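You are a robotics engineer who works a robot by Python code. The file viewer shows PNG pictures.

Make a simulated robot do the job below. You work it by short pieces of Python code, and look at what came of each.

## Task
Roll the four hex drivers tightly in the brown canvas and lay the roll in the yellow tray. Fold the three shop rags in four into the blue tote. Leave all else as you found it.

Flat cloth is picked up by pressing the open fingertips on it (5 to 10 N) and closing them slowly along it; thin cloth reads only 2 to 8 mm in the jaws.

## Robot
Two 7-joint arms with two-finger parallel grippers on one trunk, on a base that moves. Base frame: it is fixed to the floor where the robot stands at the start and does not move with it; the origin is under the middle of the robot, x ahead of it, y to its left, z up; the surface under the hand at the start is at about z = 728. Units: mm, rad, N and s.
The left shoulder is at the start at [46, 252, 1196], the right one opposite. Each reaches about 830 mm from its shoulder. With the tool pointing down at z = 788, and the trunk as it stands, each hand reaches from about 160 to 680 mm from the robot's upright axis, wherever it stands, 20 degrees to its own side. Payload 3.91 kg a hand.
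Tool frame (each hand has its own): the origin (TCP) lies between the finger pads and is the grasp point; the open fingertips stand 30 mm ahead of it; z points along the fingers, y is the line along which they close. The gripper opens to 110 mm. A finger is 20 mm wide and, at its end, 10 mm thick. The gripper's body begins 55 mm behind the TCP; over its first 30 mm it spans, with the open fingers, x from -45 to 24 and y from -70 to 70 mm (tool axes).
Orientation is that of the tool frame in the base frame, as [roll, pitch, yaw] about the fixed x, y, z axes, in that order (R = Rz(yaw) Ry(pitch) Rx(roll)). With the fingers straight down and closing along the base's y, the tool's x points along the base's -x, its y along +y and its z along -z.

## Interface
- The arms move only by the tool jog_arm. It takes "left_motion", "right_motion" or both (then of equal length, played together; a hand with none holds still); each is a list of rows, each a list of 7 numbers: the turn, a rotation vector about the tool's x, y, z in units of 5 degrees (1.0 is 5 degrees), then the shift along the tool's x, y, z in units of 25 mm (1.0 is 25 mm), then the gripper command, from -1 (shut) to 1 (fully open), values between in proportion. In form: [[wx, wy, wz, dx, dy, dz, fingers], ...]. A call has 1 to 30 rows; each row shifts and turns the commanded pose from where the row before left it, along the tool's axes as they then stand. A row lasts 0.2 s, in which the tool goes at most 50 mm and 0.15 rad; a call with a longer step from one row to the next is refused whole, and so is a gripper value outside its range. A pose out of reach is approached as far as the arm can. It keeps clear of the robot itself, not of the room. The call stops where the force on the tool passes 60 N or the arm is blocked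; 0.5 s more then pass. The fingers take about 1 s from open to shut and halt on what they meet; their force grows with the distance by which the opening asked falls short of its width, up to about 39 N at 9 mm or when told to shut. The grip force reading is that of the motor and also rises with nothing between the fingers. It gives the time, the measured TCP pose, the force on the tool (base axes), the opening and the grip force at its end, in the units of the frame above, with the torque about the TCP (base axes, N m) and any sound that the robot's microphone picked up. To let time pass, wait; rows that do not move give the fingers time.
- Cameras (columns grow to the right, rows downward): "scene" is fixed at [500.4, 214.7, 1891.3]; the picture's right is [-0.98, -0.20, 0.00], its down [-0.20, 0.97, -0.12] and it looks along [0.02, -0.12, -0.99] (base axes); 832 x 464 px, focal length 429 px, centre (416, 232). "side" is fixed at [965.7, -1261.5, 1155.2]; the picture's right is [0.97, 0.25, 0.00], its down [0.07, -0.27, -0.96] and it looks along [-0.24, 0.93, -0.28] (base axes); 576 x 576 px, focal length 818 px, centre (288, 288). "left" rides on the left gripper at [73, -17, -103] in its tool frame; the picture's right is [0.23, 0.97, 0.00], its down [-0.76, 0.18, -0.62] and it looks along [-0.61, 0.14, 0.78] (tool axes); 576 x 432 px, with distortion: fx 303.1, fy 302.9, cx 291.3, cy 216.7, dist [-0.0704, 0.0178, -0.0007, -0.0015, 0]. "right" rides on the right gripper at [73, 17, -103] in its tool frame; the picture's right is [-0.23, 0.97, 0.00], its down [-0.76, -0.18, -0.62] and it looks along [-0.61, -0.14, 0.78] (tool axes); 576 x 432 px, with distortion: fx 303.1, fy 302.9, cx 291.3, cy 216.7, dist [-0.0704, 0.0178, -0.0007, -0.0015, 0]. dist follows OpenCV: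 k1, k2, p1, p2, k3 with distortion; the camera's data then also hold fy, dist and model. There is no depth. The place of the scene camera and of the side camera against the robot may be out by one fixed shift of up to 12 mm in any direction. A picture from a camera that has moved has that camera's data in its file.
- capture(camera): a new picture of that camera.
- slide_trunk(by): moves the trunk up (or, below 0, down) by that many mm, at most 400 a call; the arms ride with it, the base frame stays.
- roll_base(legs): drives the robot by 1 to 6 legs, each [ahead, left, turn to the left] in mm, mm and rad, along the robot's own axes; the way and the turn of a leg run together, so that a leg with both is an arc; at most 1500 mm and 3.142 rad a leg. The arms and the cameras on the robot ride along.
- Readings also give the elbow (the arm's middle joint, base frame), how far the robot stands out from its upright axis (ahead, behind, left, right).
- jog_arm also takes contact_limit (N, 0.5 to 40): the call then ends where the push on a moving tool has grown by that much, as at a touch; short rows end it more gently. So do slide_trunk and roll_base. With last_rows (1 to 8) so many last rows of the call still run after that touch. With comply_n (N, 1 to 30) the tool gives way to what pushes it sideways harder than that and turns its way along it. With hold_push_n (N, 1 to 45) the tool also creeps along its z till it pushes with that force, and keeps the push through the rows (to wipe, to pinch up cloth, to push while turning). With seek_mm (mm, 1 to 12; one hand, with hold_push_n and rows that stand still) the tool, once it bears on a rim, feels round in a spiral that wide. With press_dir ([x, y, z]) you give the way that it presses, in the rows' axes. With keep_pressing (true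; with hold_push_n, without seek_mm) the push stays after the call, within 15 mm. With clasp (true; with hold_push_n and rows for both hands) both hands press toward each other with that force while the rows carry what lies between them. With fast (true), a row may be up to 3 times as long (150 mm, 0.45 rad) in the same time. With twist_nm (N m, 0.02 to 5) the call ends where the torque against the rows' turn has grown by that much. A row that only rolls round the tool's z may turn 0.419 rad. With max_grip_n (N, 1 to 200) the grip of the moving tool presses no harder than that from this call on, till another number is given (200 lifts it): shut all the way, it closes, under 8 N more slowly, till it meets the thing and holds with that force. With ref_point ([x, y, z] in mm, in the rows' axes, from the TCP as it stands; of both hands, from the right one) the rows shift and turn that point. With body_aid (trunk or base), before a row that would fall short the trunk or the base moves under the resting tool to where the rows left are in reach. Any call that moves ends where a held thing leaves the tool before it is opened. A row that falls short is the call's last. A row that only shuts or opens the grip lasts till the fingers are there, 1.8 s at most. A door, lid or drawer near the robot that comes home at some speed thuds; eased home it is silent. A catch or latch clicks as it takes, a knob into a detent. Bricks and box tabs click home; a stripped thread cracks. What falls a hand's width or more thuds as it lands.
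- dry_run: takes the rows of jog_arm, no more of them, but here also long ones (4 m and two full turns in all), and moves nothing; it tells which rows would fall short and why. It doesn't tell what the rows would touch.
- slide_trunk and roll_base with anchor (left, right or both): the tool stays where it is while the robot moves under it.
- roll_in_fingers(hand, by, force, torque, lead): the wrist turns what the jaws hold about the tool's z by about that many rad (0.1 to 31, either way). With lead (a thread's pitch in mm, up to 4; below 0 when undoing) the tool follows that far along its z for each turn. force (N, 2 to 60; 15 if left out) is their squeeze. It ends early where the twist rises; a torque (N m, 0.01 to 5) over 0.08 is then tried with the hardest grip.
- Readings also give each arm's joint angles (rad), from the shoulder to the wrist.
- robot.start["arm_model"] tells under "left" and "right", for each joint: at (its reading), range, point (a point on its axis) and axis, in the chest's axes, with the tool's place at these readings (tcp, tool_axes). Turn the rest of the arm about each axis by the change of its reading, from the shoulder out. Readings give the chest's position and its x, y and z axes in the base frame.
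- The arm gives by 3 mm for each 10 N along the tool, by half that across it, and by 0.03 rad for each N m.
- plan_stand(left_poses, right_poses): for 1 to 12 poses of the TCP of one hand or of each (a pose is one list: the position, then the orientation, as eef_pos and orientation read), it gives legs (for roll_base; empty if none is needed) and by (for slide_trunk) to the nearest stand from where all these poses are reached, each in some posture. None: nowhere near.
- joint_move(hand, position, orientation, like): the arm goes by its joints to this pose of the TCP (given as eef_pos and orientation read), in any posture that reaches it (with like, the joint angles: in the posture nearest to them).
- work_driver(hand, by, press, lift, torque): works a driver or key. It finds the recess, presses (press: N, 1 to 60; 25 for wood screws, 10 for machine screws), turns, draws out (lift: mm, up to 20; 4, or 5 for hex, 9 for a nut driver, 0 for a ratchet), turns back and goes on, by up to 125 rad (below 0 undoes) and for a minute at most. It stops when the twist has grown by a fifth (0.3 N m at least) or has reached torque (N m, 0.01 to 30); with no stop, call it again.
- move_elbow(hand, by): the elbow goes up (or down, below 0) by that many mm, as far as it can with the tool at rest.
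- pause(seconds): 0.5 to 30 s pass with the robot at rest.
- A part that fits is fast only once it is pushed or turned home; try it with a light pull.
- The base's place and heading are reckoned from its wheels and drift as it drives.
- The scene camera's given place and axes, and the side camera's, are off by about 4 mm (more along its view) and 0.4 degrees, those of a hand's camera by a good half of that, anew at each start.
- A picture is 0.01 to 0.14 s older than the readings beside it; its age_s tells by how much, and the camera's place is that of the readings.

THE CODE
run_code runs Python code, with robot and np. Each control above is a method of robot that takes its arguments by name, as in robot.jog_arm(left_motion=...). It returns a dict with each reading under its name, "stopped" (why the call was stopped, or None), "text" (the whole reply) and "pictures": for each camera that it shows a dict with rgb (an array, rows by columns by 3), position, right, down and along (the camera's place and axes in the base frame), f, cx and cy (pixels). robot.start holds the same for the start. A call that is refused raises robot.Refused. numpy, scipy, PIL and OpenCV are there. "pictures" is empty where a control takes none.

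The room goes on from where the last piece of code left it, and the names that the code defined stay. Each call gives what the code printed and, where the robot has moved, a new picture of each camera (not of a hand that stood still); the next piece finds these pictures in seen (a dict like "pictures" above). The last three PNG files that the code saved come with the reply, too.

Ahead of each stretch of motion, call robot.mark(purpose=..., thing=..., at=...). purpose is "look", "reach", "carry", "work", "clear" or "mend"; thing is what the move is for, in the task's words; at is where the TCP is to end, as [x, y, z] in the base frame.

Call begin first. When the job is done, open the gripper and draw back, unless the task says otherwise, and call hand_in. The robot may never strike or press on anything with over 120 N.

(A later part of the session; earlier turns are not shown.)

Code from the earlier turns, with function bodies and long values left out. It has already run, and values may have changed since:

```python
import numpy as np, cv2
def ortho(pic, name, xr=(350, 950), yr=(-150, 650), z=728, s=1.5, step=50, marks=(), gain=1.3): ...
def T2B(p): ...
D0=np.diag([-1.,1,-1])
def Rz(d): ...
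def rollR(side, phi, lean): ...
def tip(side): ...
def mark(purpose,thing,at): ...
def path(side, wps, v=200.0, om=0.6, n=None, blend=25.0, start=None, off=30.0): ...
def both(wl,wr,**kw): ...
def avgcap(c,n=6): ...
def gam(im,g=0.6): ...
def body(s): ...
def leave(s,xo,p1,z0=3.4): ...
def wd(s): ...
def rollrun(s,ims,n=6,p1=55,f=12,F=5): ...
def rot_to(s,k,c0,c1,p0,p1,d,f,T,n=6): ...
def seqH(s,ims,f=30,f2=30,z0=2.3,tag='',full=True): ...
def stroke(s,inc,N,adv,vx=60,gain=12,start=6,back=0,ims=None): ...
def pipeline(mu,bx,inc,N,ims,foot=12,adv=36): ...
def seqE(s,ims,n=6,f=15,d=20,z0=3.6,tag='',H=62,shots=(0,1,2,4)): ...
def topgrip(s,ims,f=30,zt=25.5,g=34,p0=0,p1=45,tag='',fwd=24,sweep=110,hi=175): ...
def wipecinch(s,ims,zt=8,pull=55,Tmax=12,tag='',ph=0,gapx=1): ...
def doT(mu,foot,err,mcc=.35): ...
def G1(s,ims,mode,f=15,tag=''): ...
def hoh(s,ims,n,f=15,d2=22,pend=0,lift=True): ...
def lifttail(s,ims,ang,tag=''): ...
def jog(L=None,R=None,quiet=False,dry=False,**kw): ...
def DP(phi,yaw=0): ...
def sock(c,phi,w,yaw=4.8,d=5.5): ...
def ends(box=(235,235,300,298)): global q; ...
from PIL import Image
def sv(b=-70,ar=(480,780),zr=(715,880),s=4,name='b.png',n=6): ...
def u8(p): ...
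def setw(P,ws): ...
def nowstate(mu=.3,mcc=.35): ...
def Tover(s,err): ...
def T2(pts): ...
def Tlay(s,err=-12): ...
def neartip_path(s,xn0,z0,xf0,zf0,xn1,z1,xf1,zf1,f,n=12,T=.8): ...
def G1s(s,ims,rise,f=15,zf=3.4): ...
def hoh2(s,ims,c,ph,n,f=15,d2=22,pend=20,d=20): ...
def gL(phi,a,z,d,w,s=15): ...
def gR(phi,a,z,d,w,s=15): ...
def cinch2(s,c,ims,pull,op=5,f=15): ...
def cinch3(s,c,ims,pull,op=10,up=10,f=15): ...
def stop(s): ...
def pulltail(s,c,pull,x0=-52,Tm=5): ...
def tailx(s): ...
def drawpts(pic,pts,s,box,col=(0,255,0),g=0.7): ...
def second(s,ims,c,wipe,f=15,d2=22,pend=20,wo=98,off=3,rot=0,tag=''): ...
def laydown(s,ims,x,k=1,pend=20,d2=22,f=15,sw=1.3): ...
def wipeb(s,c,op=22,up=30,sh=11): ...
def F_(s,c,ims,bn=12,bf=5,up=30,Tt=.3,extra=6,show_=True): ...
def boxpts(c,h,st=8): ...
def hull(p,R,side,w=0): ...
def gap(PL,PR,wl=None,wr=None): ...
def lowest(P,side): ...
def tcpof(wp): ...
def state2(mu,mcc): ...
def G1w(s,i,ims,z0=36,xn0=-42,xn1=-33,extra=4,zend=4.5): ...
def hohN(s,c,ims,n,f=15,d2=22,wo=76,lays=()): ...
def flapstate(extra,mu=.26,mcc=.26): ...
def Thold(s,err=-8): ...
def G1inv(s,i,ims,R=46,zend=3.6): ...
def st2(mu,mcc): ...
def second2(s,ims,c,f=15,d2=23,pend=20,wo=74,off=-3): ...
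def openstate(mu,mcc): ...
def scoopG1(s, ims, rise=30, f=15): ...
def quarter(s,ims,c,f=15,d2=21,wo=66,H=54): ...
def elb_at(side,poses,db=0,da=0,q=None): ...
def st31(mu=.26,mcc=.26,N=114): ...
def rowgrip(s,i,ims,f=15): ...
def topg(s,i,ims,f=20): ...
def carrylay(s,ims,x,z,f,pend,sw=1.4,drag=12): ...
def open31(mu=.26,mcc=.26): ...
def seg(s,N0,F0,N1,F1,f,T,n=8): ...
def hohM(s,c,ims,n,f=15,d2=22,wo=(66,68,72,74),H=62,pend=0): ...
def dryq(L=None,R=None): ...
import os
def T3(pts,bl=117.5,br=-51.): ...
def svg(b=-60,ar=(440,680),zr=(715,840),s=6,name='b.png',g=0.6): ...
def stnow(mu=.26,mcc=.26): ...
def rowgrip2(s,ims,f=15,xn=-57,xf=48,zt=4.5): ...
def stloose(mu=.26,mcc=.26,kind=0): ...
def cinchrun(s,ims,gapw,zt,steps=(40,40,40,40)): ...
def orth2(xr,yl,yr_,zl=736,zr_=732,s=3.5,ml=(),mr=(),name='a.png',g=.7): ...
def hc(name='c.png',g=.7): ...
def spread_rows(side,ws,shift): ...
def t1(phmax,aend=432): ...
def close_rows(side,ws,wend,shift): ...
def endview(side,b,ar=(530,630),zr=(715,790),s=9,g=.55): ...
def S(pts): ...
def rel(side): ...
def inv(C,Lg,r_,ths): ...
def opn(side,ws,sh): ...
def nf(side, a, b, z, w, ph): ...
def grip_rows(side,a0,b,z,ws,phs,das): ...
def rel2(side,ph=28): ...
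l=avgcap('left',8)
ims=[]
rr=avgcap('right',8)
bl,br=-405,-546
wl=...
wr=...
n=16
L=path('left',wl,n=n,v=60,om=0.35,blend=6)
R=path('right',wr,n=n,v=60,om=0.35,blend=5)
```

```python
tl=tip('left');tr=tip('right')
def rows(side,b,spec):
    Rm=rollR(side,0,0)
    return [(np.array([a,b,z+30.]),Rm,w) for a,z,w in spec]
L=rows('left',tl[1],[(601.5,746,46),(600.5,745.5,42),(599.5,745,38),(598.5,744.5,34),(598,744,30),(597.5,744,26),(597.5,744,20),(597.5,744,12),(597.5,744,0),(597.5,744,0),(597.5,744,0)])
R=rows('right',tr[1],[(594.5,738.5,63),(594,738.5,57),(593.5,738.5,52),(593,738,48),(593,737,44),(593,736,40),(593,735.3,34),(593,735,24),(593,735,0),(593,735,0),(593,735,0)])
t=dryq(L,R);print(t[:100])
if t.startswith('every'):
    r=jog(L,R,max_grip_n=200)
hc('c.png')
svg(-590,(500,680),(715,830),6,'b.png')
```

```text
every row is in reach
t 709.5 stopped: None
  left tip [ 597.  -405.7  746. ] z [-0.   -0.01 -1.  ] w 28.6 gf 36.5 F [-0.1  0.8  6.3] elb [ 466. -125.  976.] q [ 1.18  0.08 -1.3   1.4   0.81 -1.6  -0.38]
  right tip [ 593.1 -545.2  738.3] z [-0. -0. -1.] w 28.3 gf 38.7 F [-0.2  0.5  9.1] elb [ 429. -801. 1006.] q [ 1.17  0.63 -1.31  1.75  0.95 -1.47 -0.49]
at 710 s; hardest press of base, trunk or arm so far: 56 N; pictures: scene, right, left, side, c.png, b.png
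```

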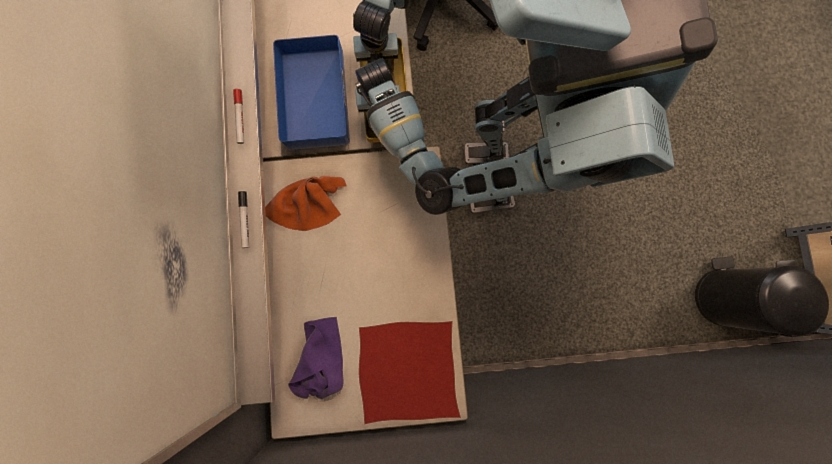

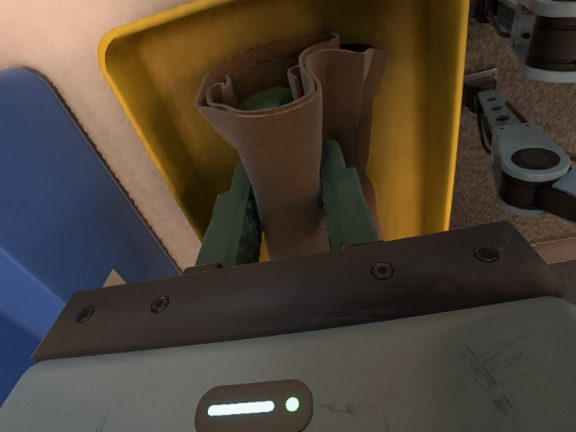

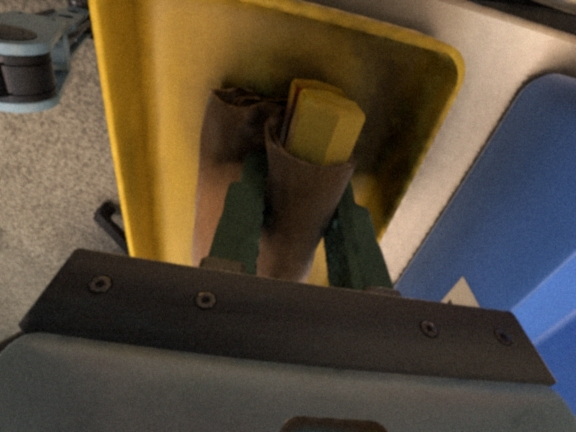

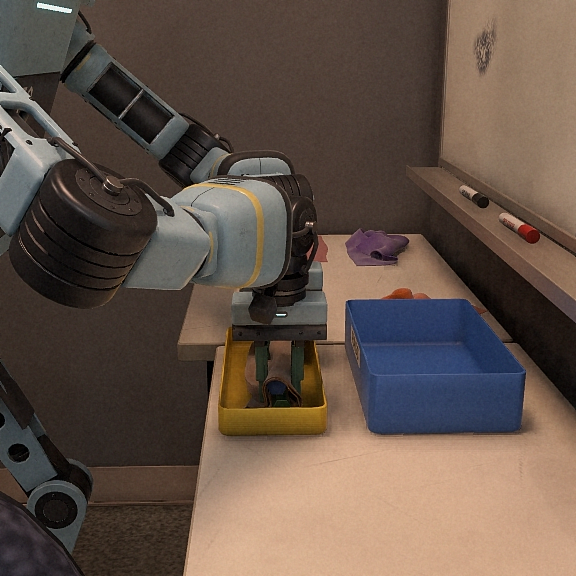

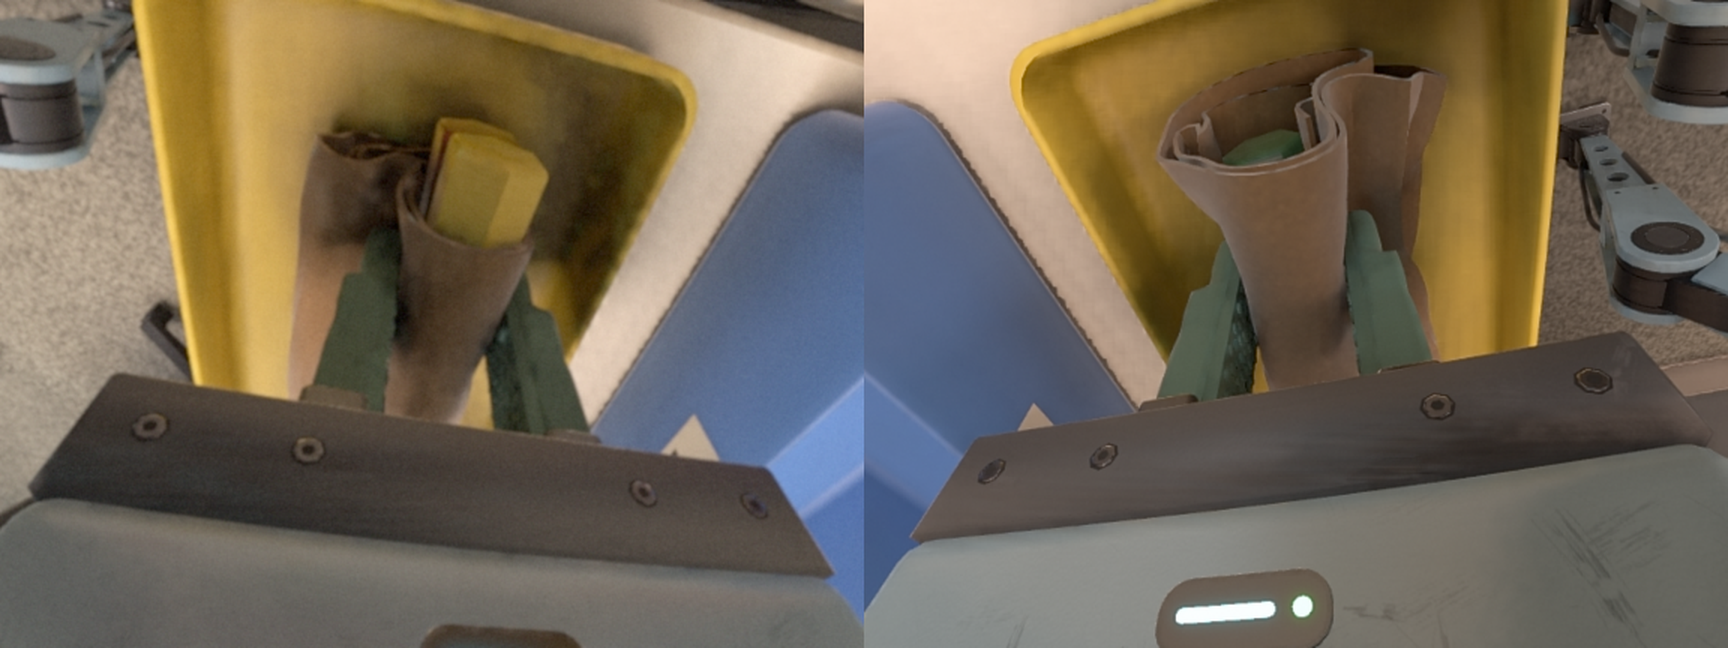

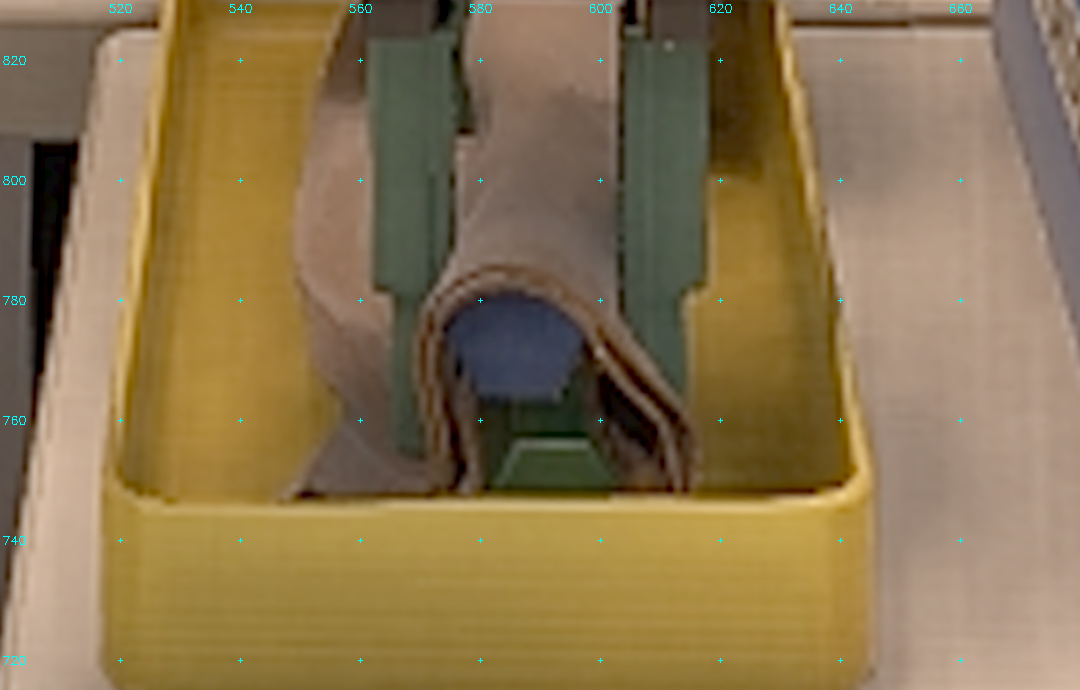

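```python
mark('work','canvas roll',(620,-545,890))
tl=tip('left');tr=tip('right')
OFFL=np.array([tl[0]-tr[0]-1.5,tl[1],7.0]);OFFR=np.array([0,tr[1],0.]);print(OFFL)
wl,wr=S([(593,760,0),(600,820,0),(622,862,0)])
L,R=both(wl,wr,v=70,blend=12)
t=dryq(L,R);print(t[:100])
if t.startswith('every'):
    r=jog(L,R)
hc('c.png')
svg(-590,(500,720),(715,930),5,'b.png')
```

```text
[   2.43305025 -405.6905479     7.        ]
every row is in reach
t 712.2 stopped: None
  left tip [ 625.5 -405.1  865.6] z [-0.  0. -1.] w 28.3 gf 36.2 F [ 0.7  0.9 -0.7] elb [ 504. -127. 1031.] q [ 1.37  0.08 -1.2   1.5   0.98 -1.81 -0.32]
  right tip [ 622.2 -545.1  858.7] z [ 0. -0. -1.] w 27.3 gf 34.3 F [-0.4 -0.1 -1.6] elb [ 461. -806. 1055.] q [ 1.36  0.65 -1.21  1.86  1.14 -1.69 -0.46]
at 713 s; hardest press of base, trunk or arm so far: 56 N; pictures: scene, right, left, side, c.png, b.png
```

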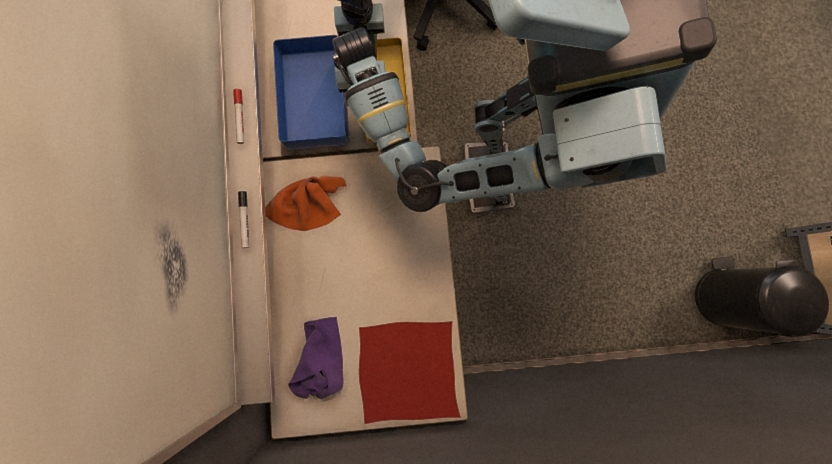

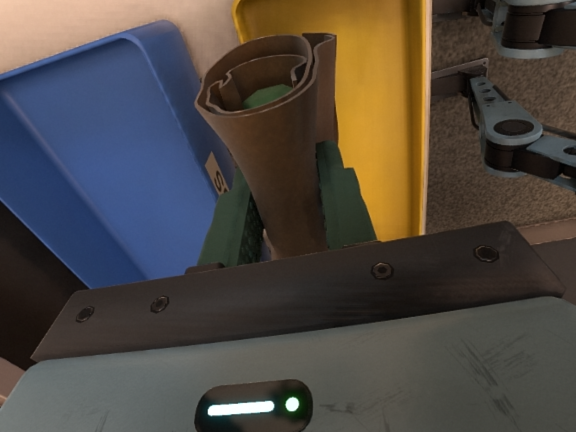

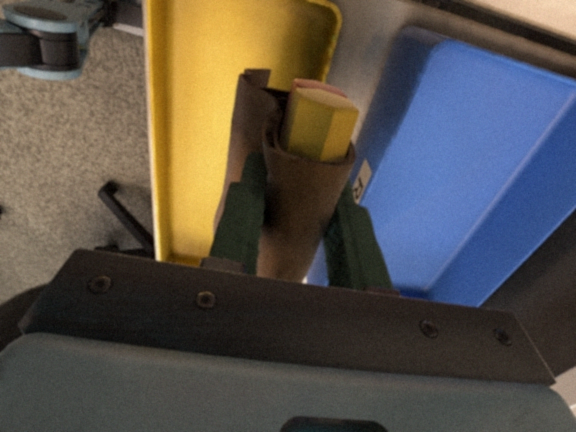

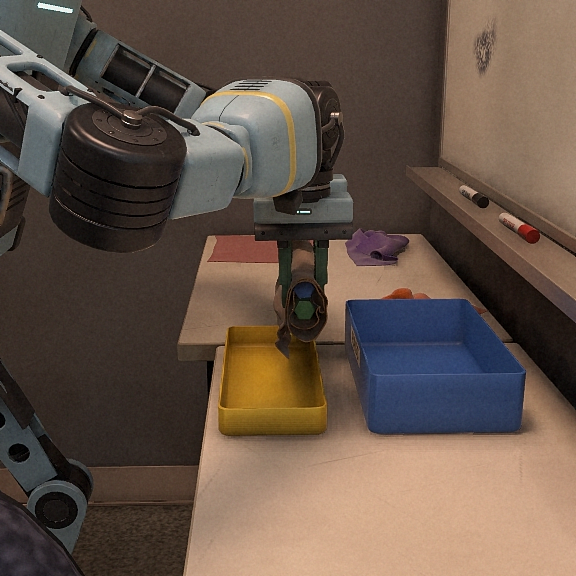

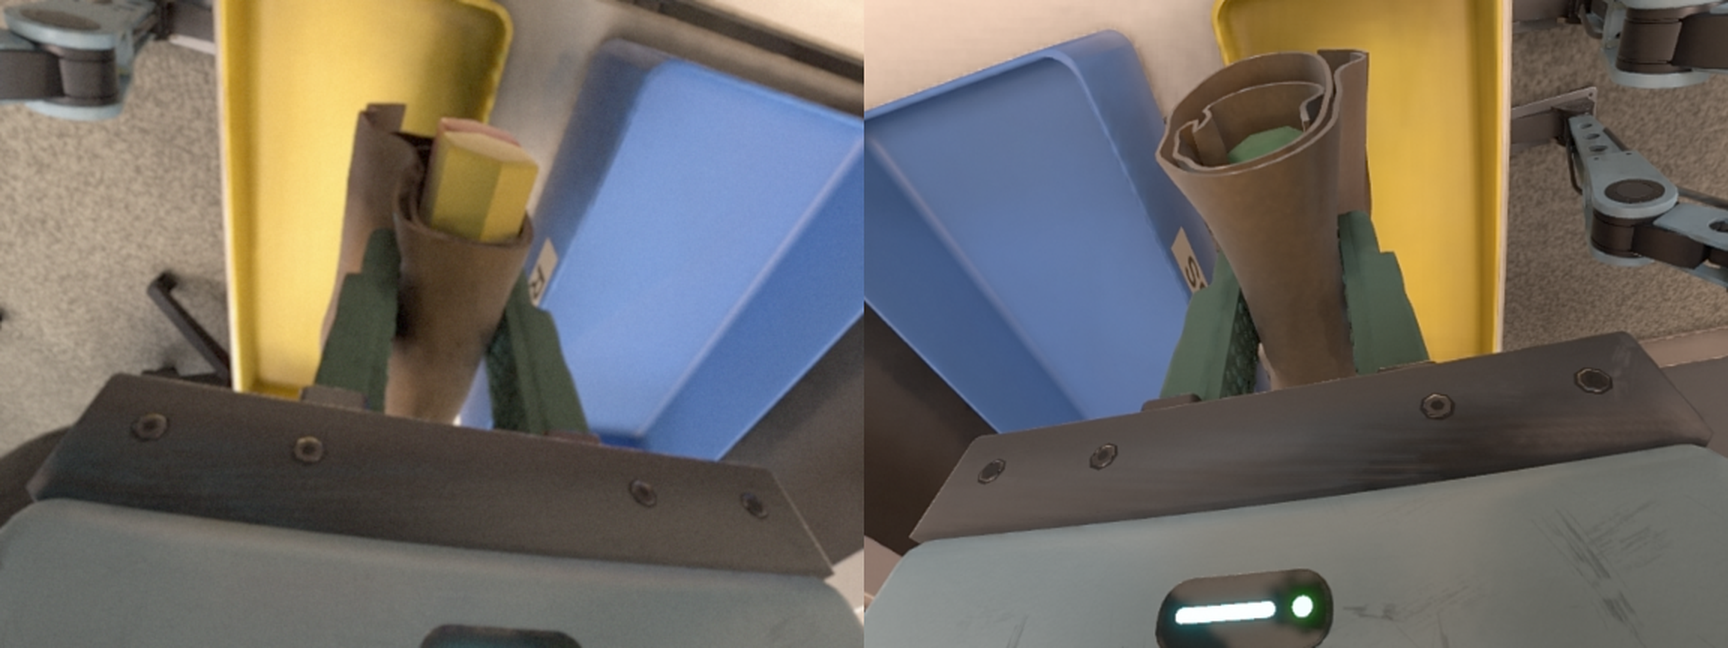

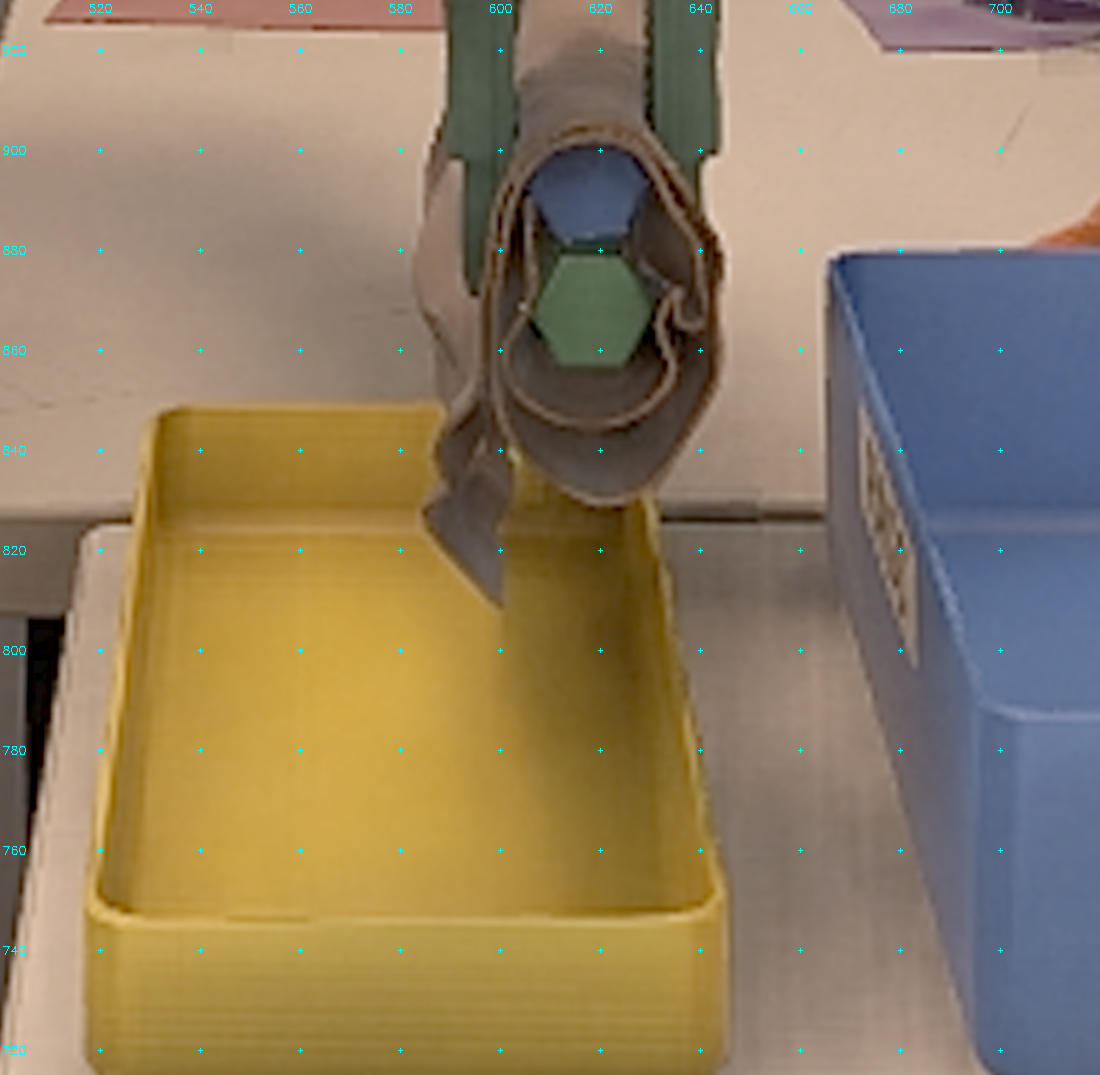

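```python
mark('carry','canvas roll',(570,-545,774))
OFFL=np.array([tip('left')[0]-tip('right')[0],tip('left')[1],6.5]);OFFR=np.array([0,tip('right')[1],0.]);print(OFFL)
wl,wr=S([(624,800,0),(619,783,0),(592,764,5),(568,751,13),(559,746.5,19)])
L,R=both(wl,wr,v=60,om=0.4,blend=8)
for x in R: print((x[0]+30*x[1][:,2]).round(1),x[1][:,2].round(2))
t=dryq(L,R);print(t[:100])
if t.startswith('every'):
    r=jog(L,R)
hc('c.png')
svg(-590,(500,700),(715,850),6,'b.png')
```

```text
[   3.30086541 -405.09968437    6.5       ]
[ 622.4 -545.1  852.8] [ 0. -0. -1.]
[ 622.7 -545.1  841.1] [ 0. -0. -1.]
[ 623.1 -545.1  829.4] [ 0. -0. -1.]
[ 623.5 -545.1  817.7] [ 0. -0. -1.]
[ 623.8 -545.1  806. ] [ 0. -0. -1.]
[ 622.3 -545.1  794.5] [ 0.  0. -1.]
[ 618.1 -545.1  783.9] [ 0.  0. -1.]
[ 609.6 -545.1  776.4] [-0.03  0.   -1.  ]
[ 600.  -545.1  769.6] [-0.06  0.   -1.  ]
[ 590.2 -545.1  763.2] [-0.1  0.  -1. ]
[ 580.  -545.1  757.5] [-0.16  0.   -0.99]
[ 570.  -545.1  752.1] [-0.22  0.   -0.98]
[ 562.4 -545.1  748.2] [-0.29  0.   -0.96]
[ 559.  -545.1  746.5] [-0.33  0.   -0.95]
every row is in reach
t 716.2 stopped: None
  left tip [ 562.7 -405.3  753.2] z [-0.32  0.   -0.95] w 28.3 gf 36.3 F [1.5 0.3 0.6] elb [ 469. -145.  981.] q [ 1.19  0.02 -1.23  1.24  1.07 -1.73 -0.47]
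  right tip [ 558.8 -545.   747.3] z [-0.32  0.   -0.95] w 27.3 gf 33.9 F [0.9 0.7 0. ] elb [ 441. -785. 1005.] q [ 1.18  0.57 -1.27  1.61  1.24 -1.64 -0.59]
at 716 s; hardest press of base, trunk or arm so far: 56 N; pictures: scene, right, left, side, c.png, b.png
```

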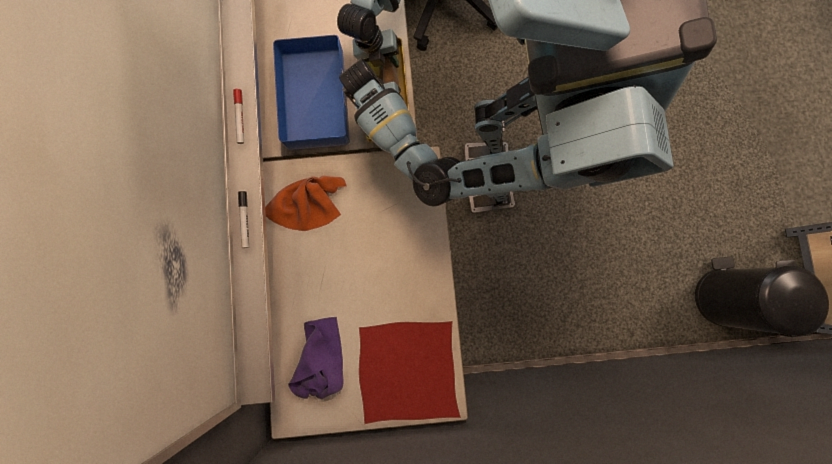

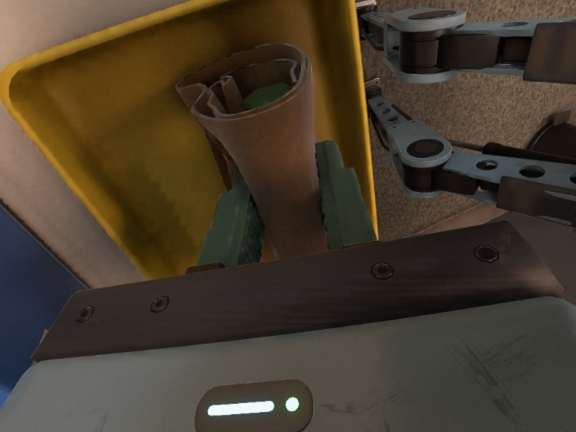

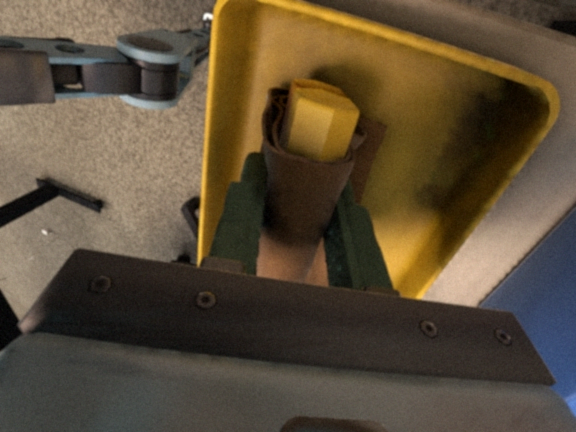

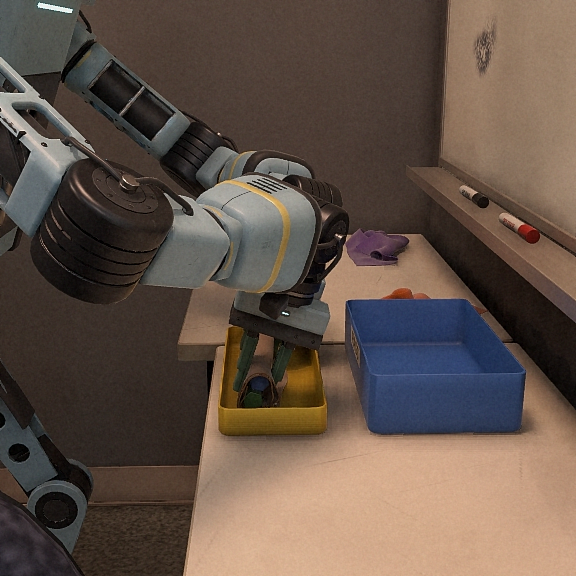

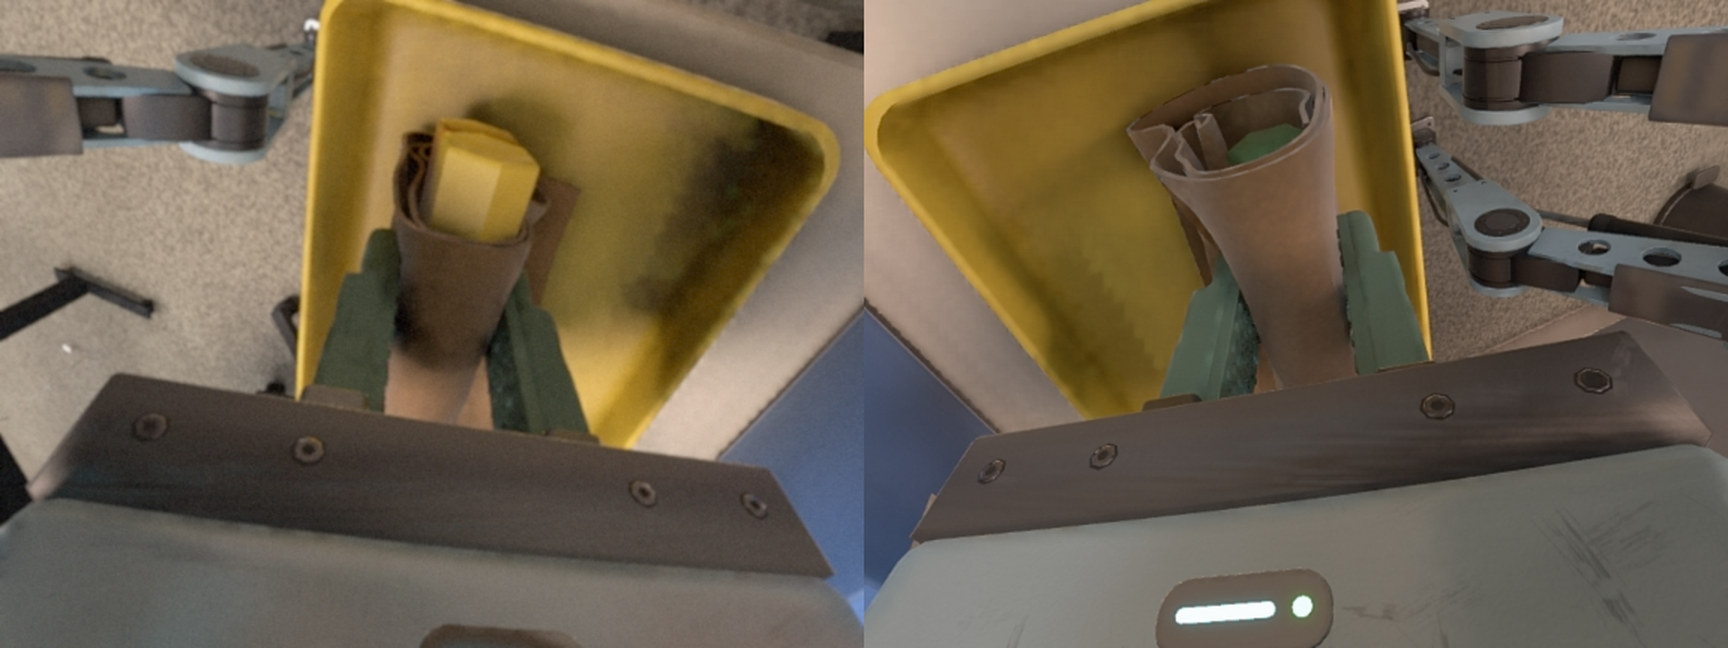

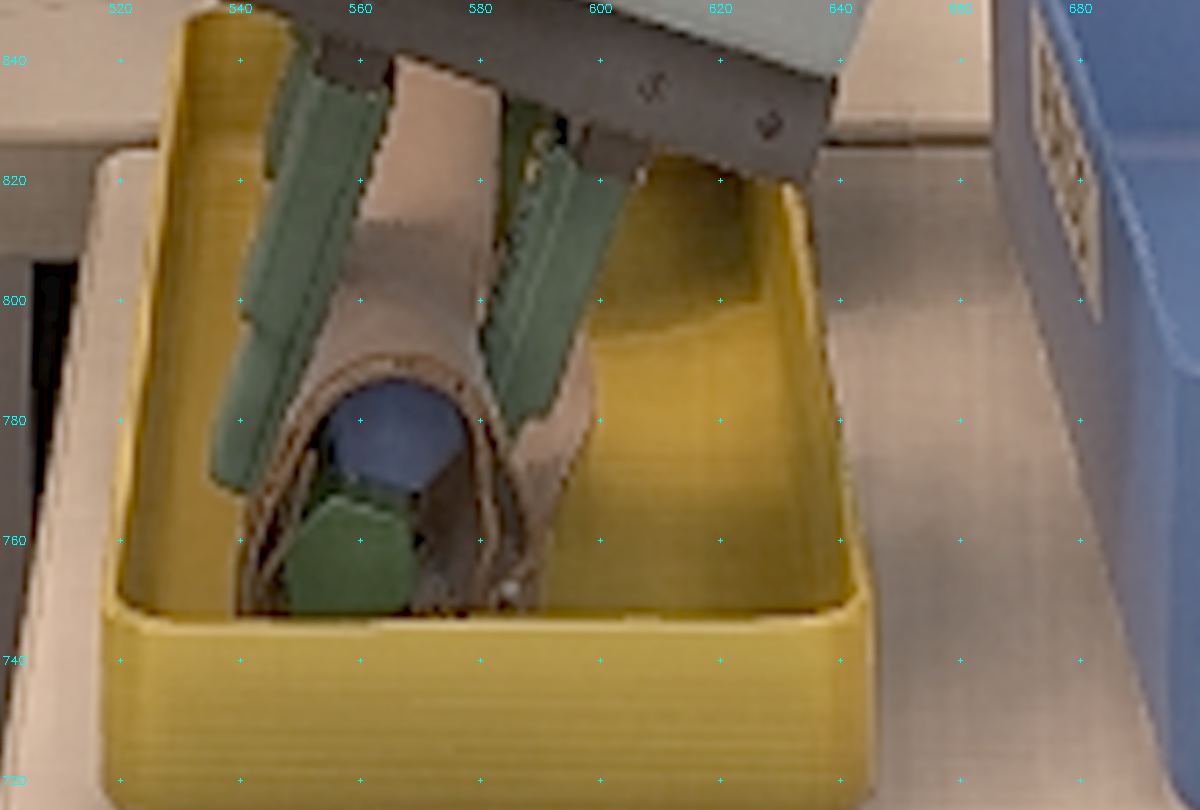

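```python
mark('work','canvas roll',(605,-545,825))
spec=[(547.5,752,27.3,22,0),(549.5,753.5,29,24,30),(553,757,36,24,37),(557.5,760.5,43,23,44),(562,763,49,22,50),(567,764,52,20,53),(572,765,54,18,56),(576,770,55,14,56),(578,779,55,9,56),(578,789,55,3,56),(578,795,55,0,56)]
def mk(side,off):
    out=[]
    for a,z,w,ph,wc in spec:
        p,Rm,_=nf(side,a+off[0],off[1],z+off[2],w,ph);out.append((p-30*Rm[:,2],Rm,wc))
    return out
L=mk('left',OFFL+[0.3,0,-0.3]);R=mk('right',OFFR)
t=dryq(L,R);print(t[:100])
for x in R:
    H=hull(x[0],x[1],'right',x[2]);m=H[(H[:,2]<805)];print(m[:,0].max().round(),H[H[:,2]<763][:,0].max().round() if (H[:,2]<763).any() else None,end=' | ')
if t.startswith('every'):
    r=jog(L,R)
hc('c.png')
svg(-590,(500,700),(715,850),6,'b.png')
orth2((515,655),(-440,-325),(-625,-510),zl=750,zr_=743,s=6,name='a.png')
```

```text
every row is in reach
645.0 576.0 | 649.0 600.0 | 656.0 610.0 | 637.0 615.0 | 646.0 626.0 | 650.0 631.0 | 656.0 639.0 | 655.0 641.0 | 651.0 None | 644.0 None | 644.0 None | t 718.8 stopped: None
  left tip [ 608.4 -404.8  801. ] z [-0.   -0.01 -1.  ] w 55.9 gf 0.1 F [ 0.4  0.7 -0.2] elb [ 487. -121. 1003.] q [ 1.27  0.1  -1.27  1.48  0.91 -1.68 -0.34]
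  right tip [ 605.6 -544.5  793.7] z [-0.01 -0.   -1.  ] w 55.4 gf 0.1 F [0.1 0.4 0.4] elb [ 444. -806. 1030.] q [ 1.26  0.65 -1.28  1.82  1.04 -1.57 -0.48]
at 719 s; hardest press of base, trunk or arm so far: 56 N; pictures: scene, right, left, side, c.png, b.png, a.png
```

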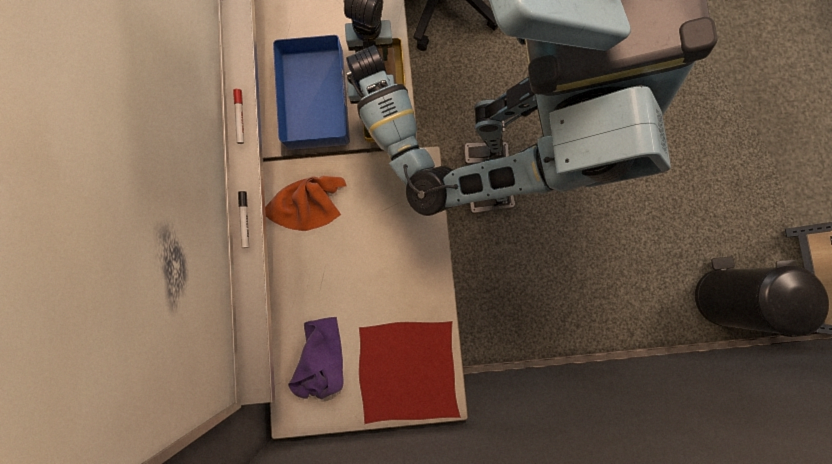

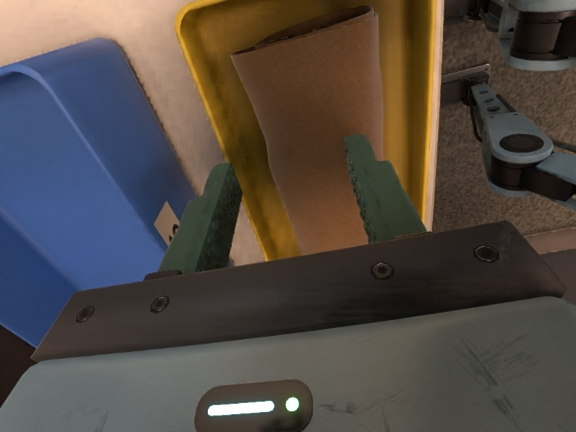

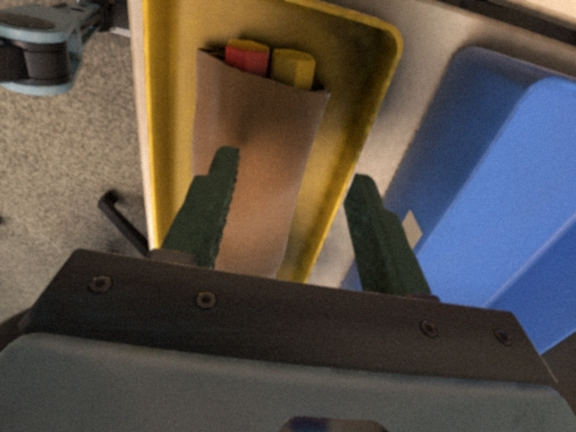

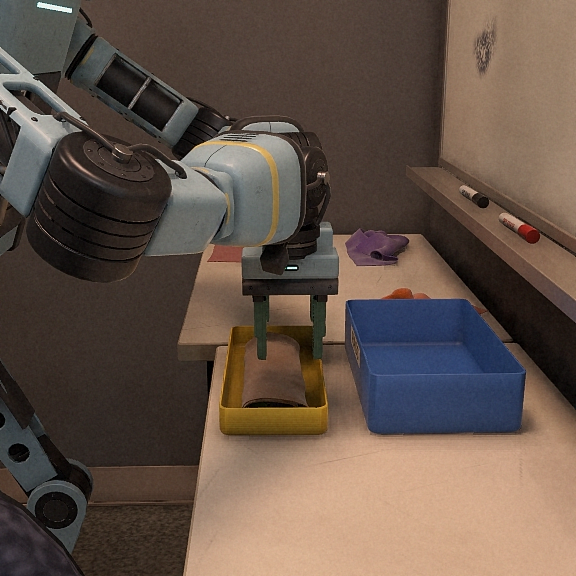

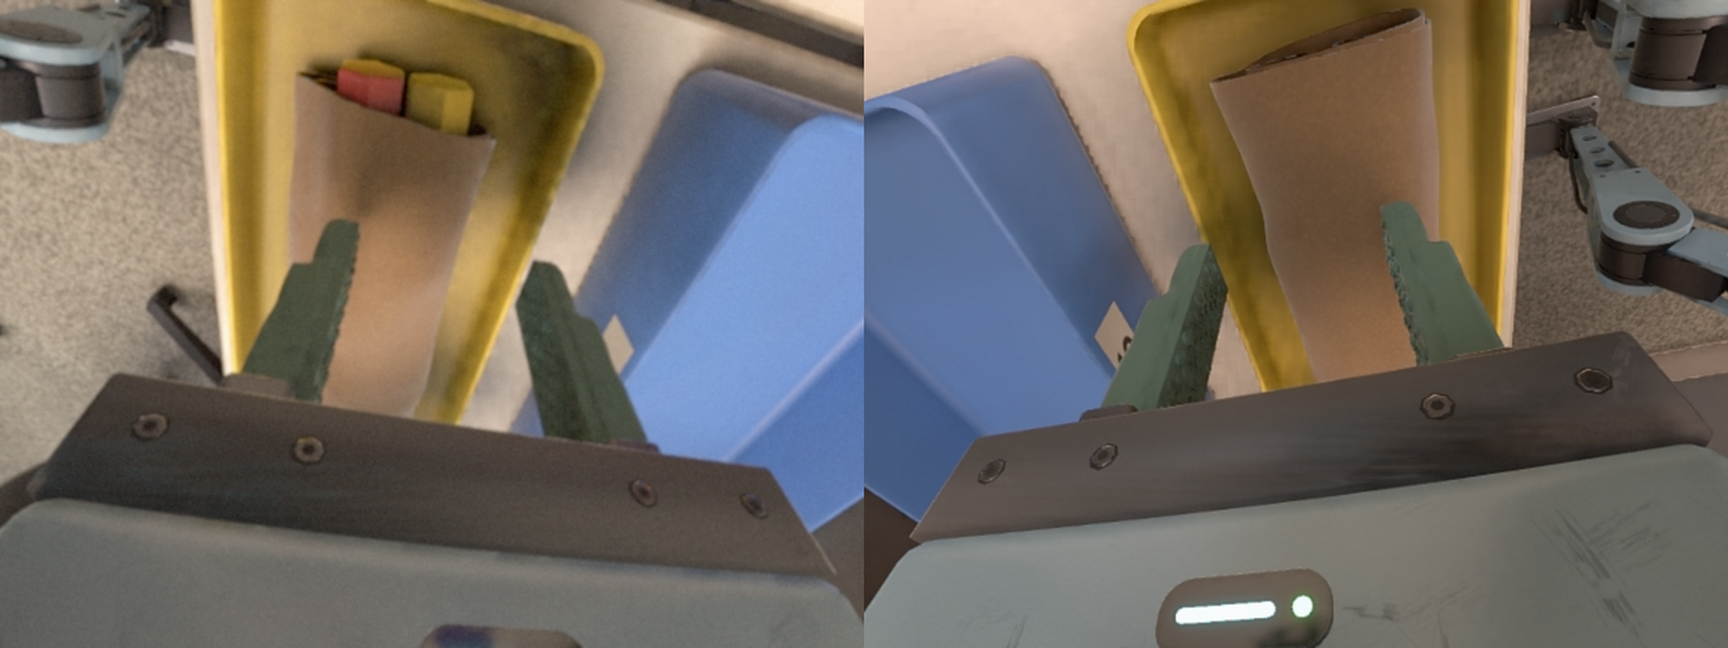

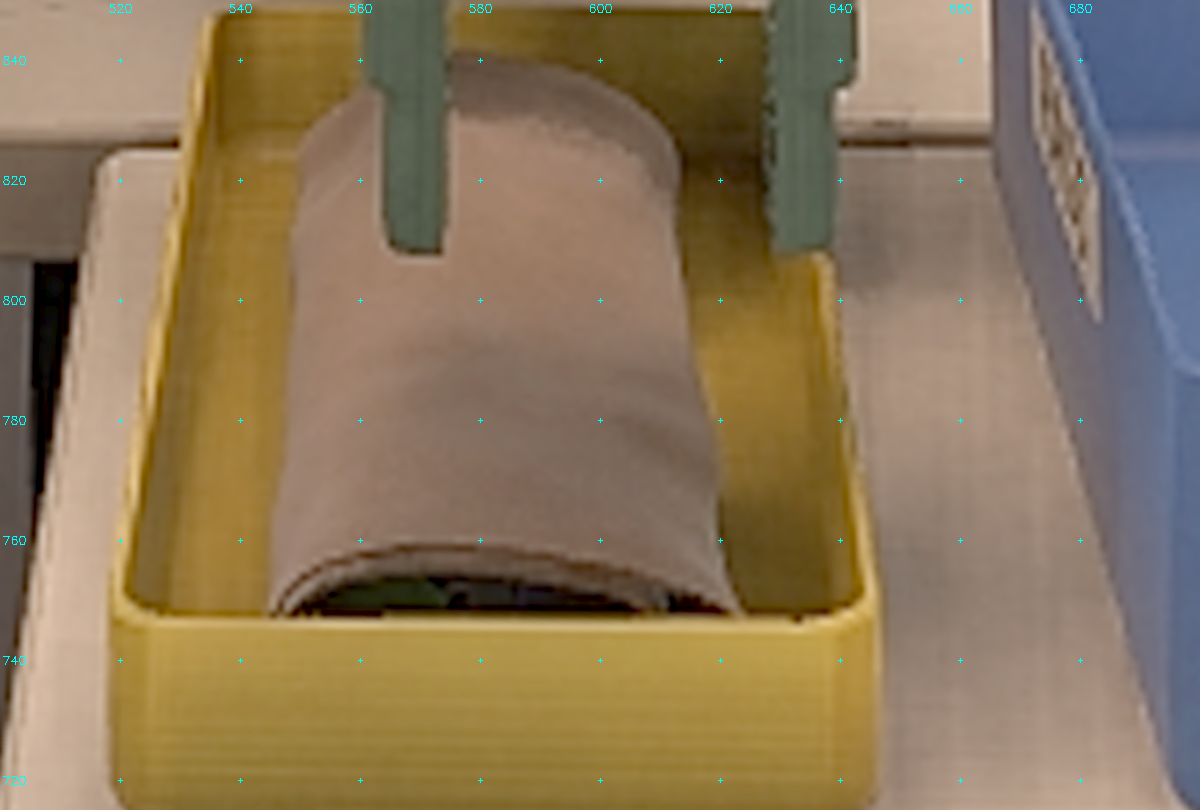

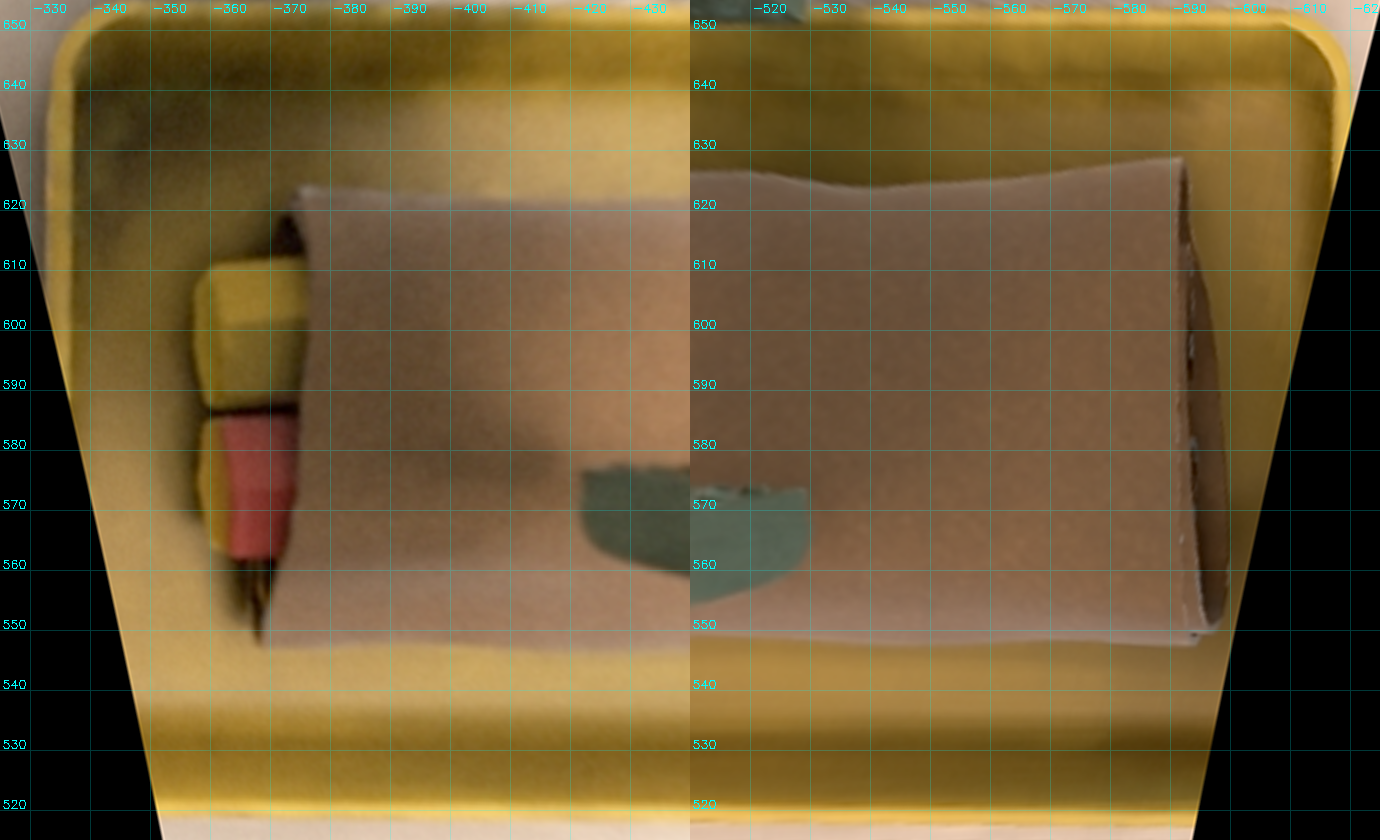

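```python
mark('reach','hex drivers in the canvas roll',(587,-327,778))
print(D0)
wl=[((598,-360,803),Rz(-55)@D0,42),((588,-330,795),Rz(-8)@D0,34),((587,-327,772),D0,34),((587,-327,749),D0,34)]
wr=[((586,-540,780),rollR('right',0,0),72),((581,-535,762),rollR('right',0,0),74),((581,-535,736),rollR('right',0,0),74)]
L,R=both(wl,wr,v=70,om=0.7,blend=8)
print(len(L),gap(L,R))
t=dryq(L,R);print(t[:100])
if t.startswith('every'):
    r=jog(L,R)
hc('c.png')
```

```text
[[-1.  0.  0.]
 [ 0.  1.  0.]
 [ 0.  0. -1.]]
15 [ 51.  53.  56.  60.  65.  67.  70.  74.  80.  88.  97. 102. 106. 106. 106.]
every row is in reach
t 722.3 stopped: None
  left tip [ 587.3 -327.   748.7] z [-0.  0. -1.] w 35.1 gf 0.1 F [ 0.3  1.1 -0.1] elb [414. -75. 934.] q [ 0.95  0.22 -1.02  1.63  0.63 -1.77  1.03]
  right tip [ 581.3 -536.1  736.7] z [ 0. -0. -1.] w 73.8 gf 0.1 F [0.2 0.3 0.9] elb [ 428. -799. 1004.] q [ 1.16  0.62 -1.34  1.79  0.93 -1.48 -0.45]
at 723 s; hardest press of base, trunk or arm so far: 56 N; pictures: scene, right, left, side, c.png
```

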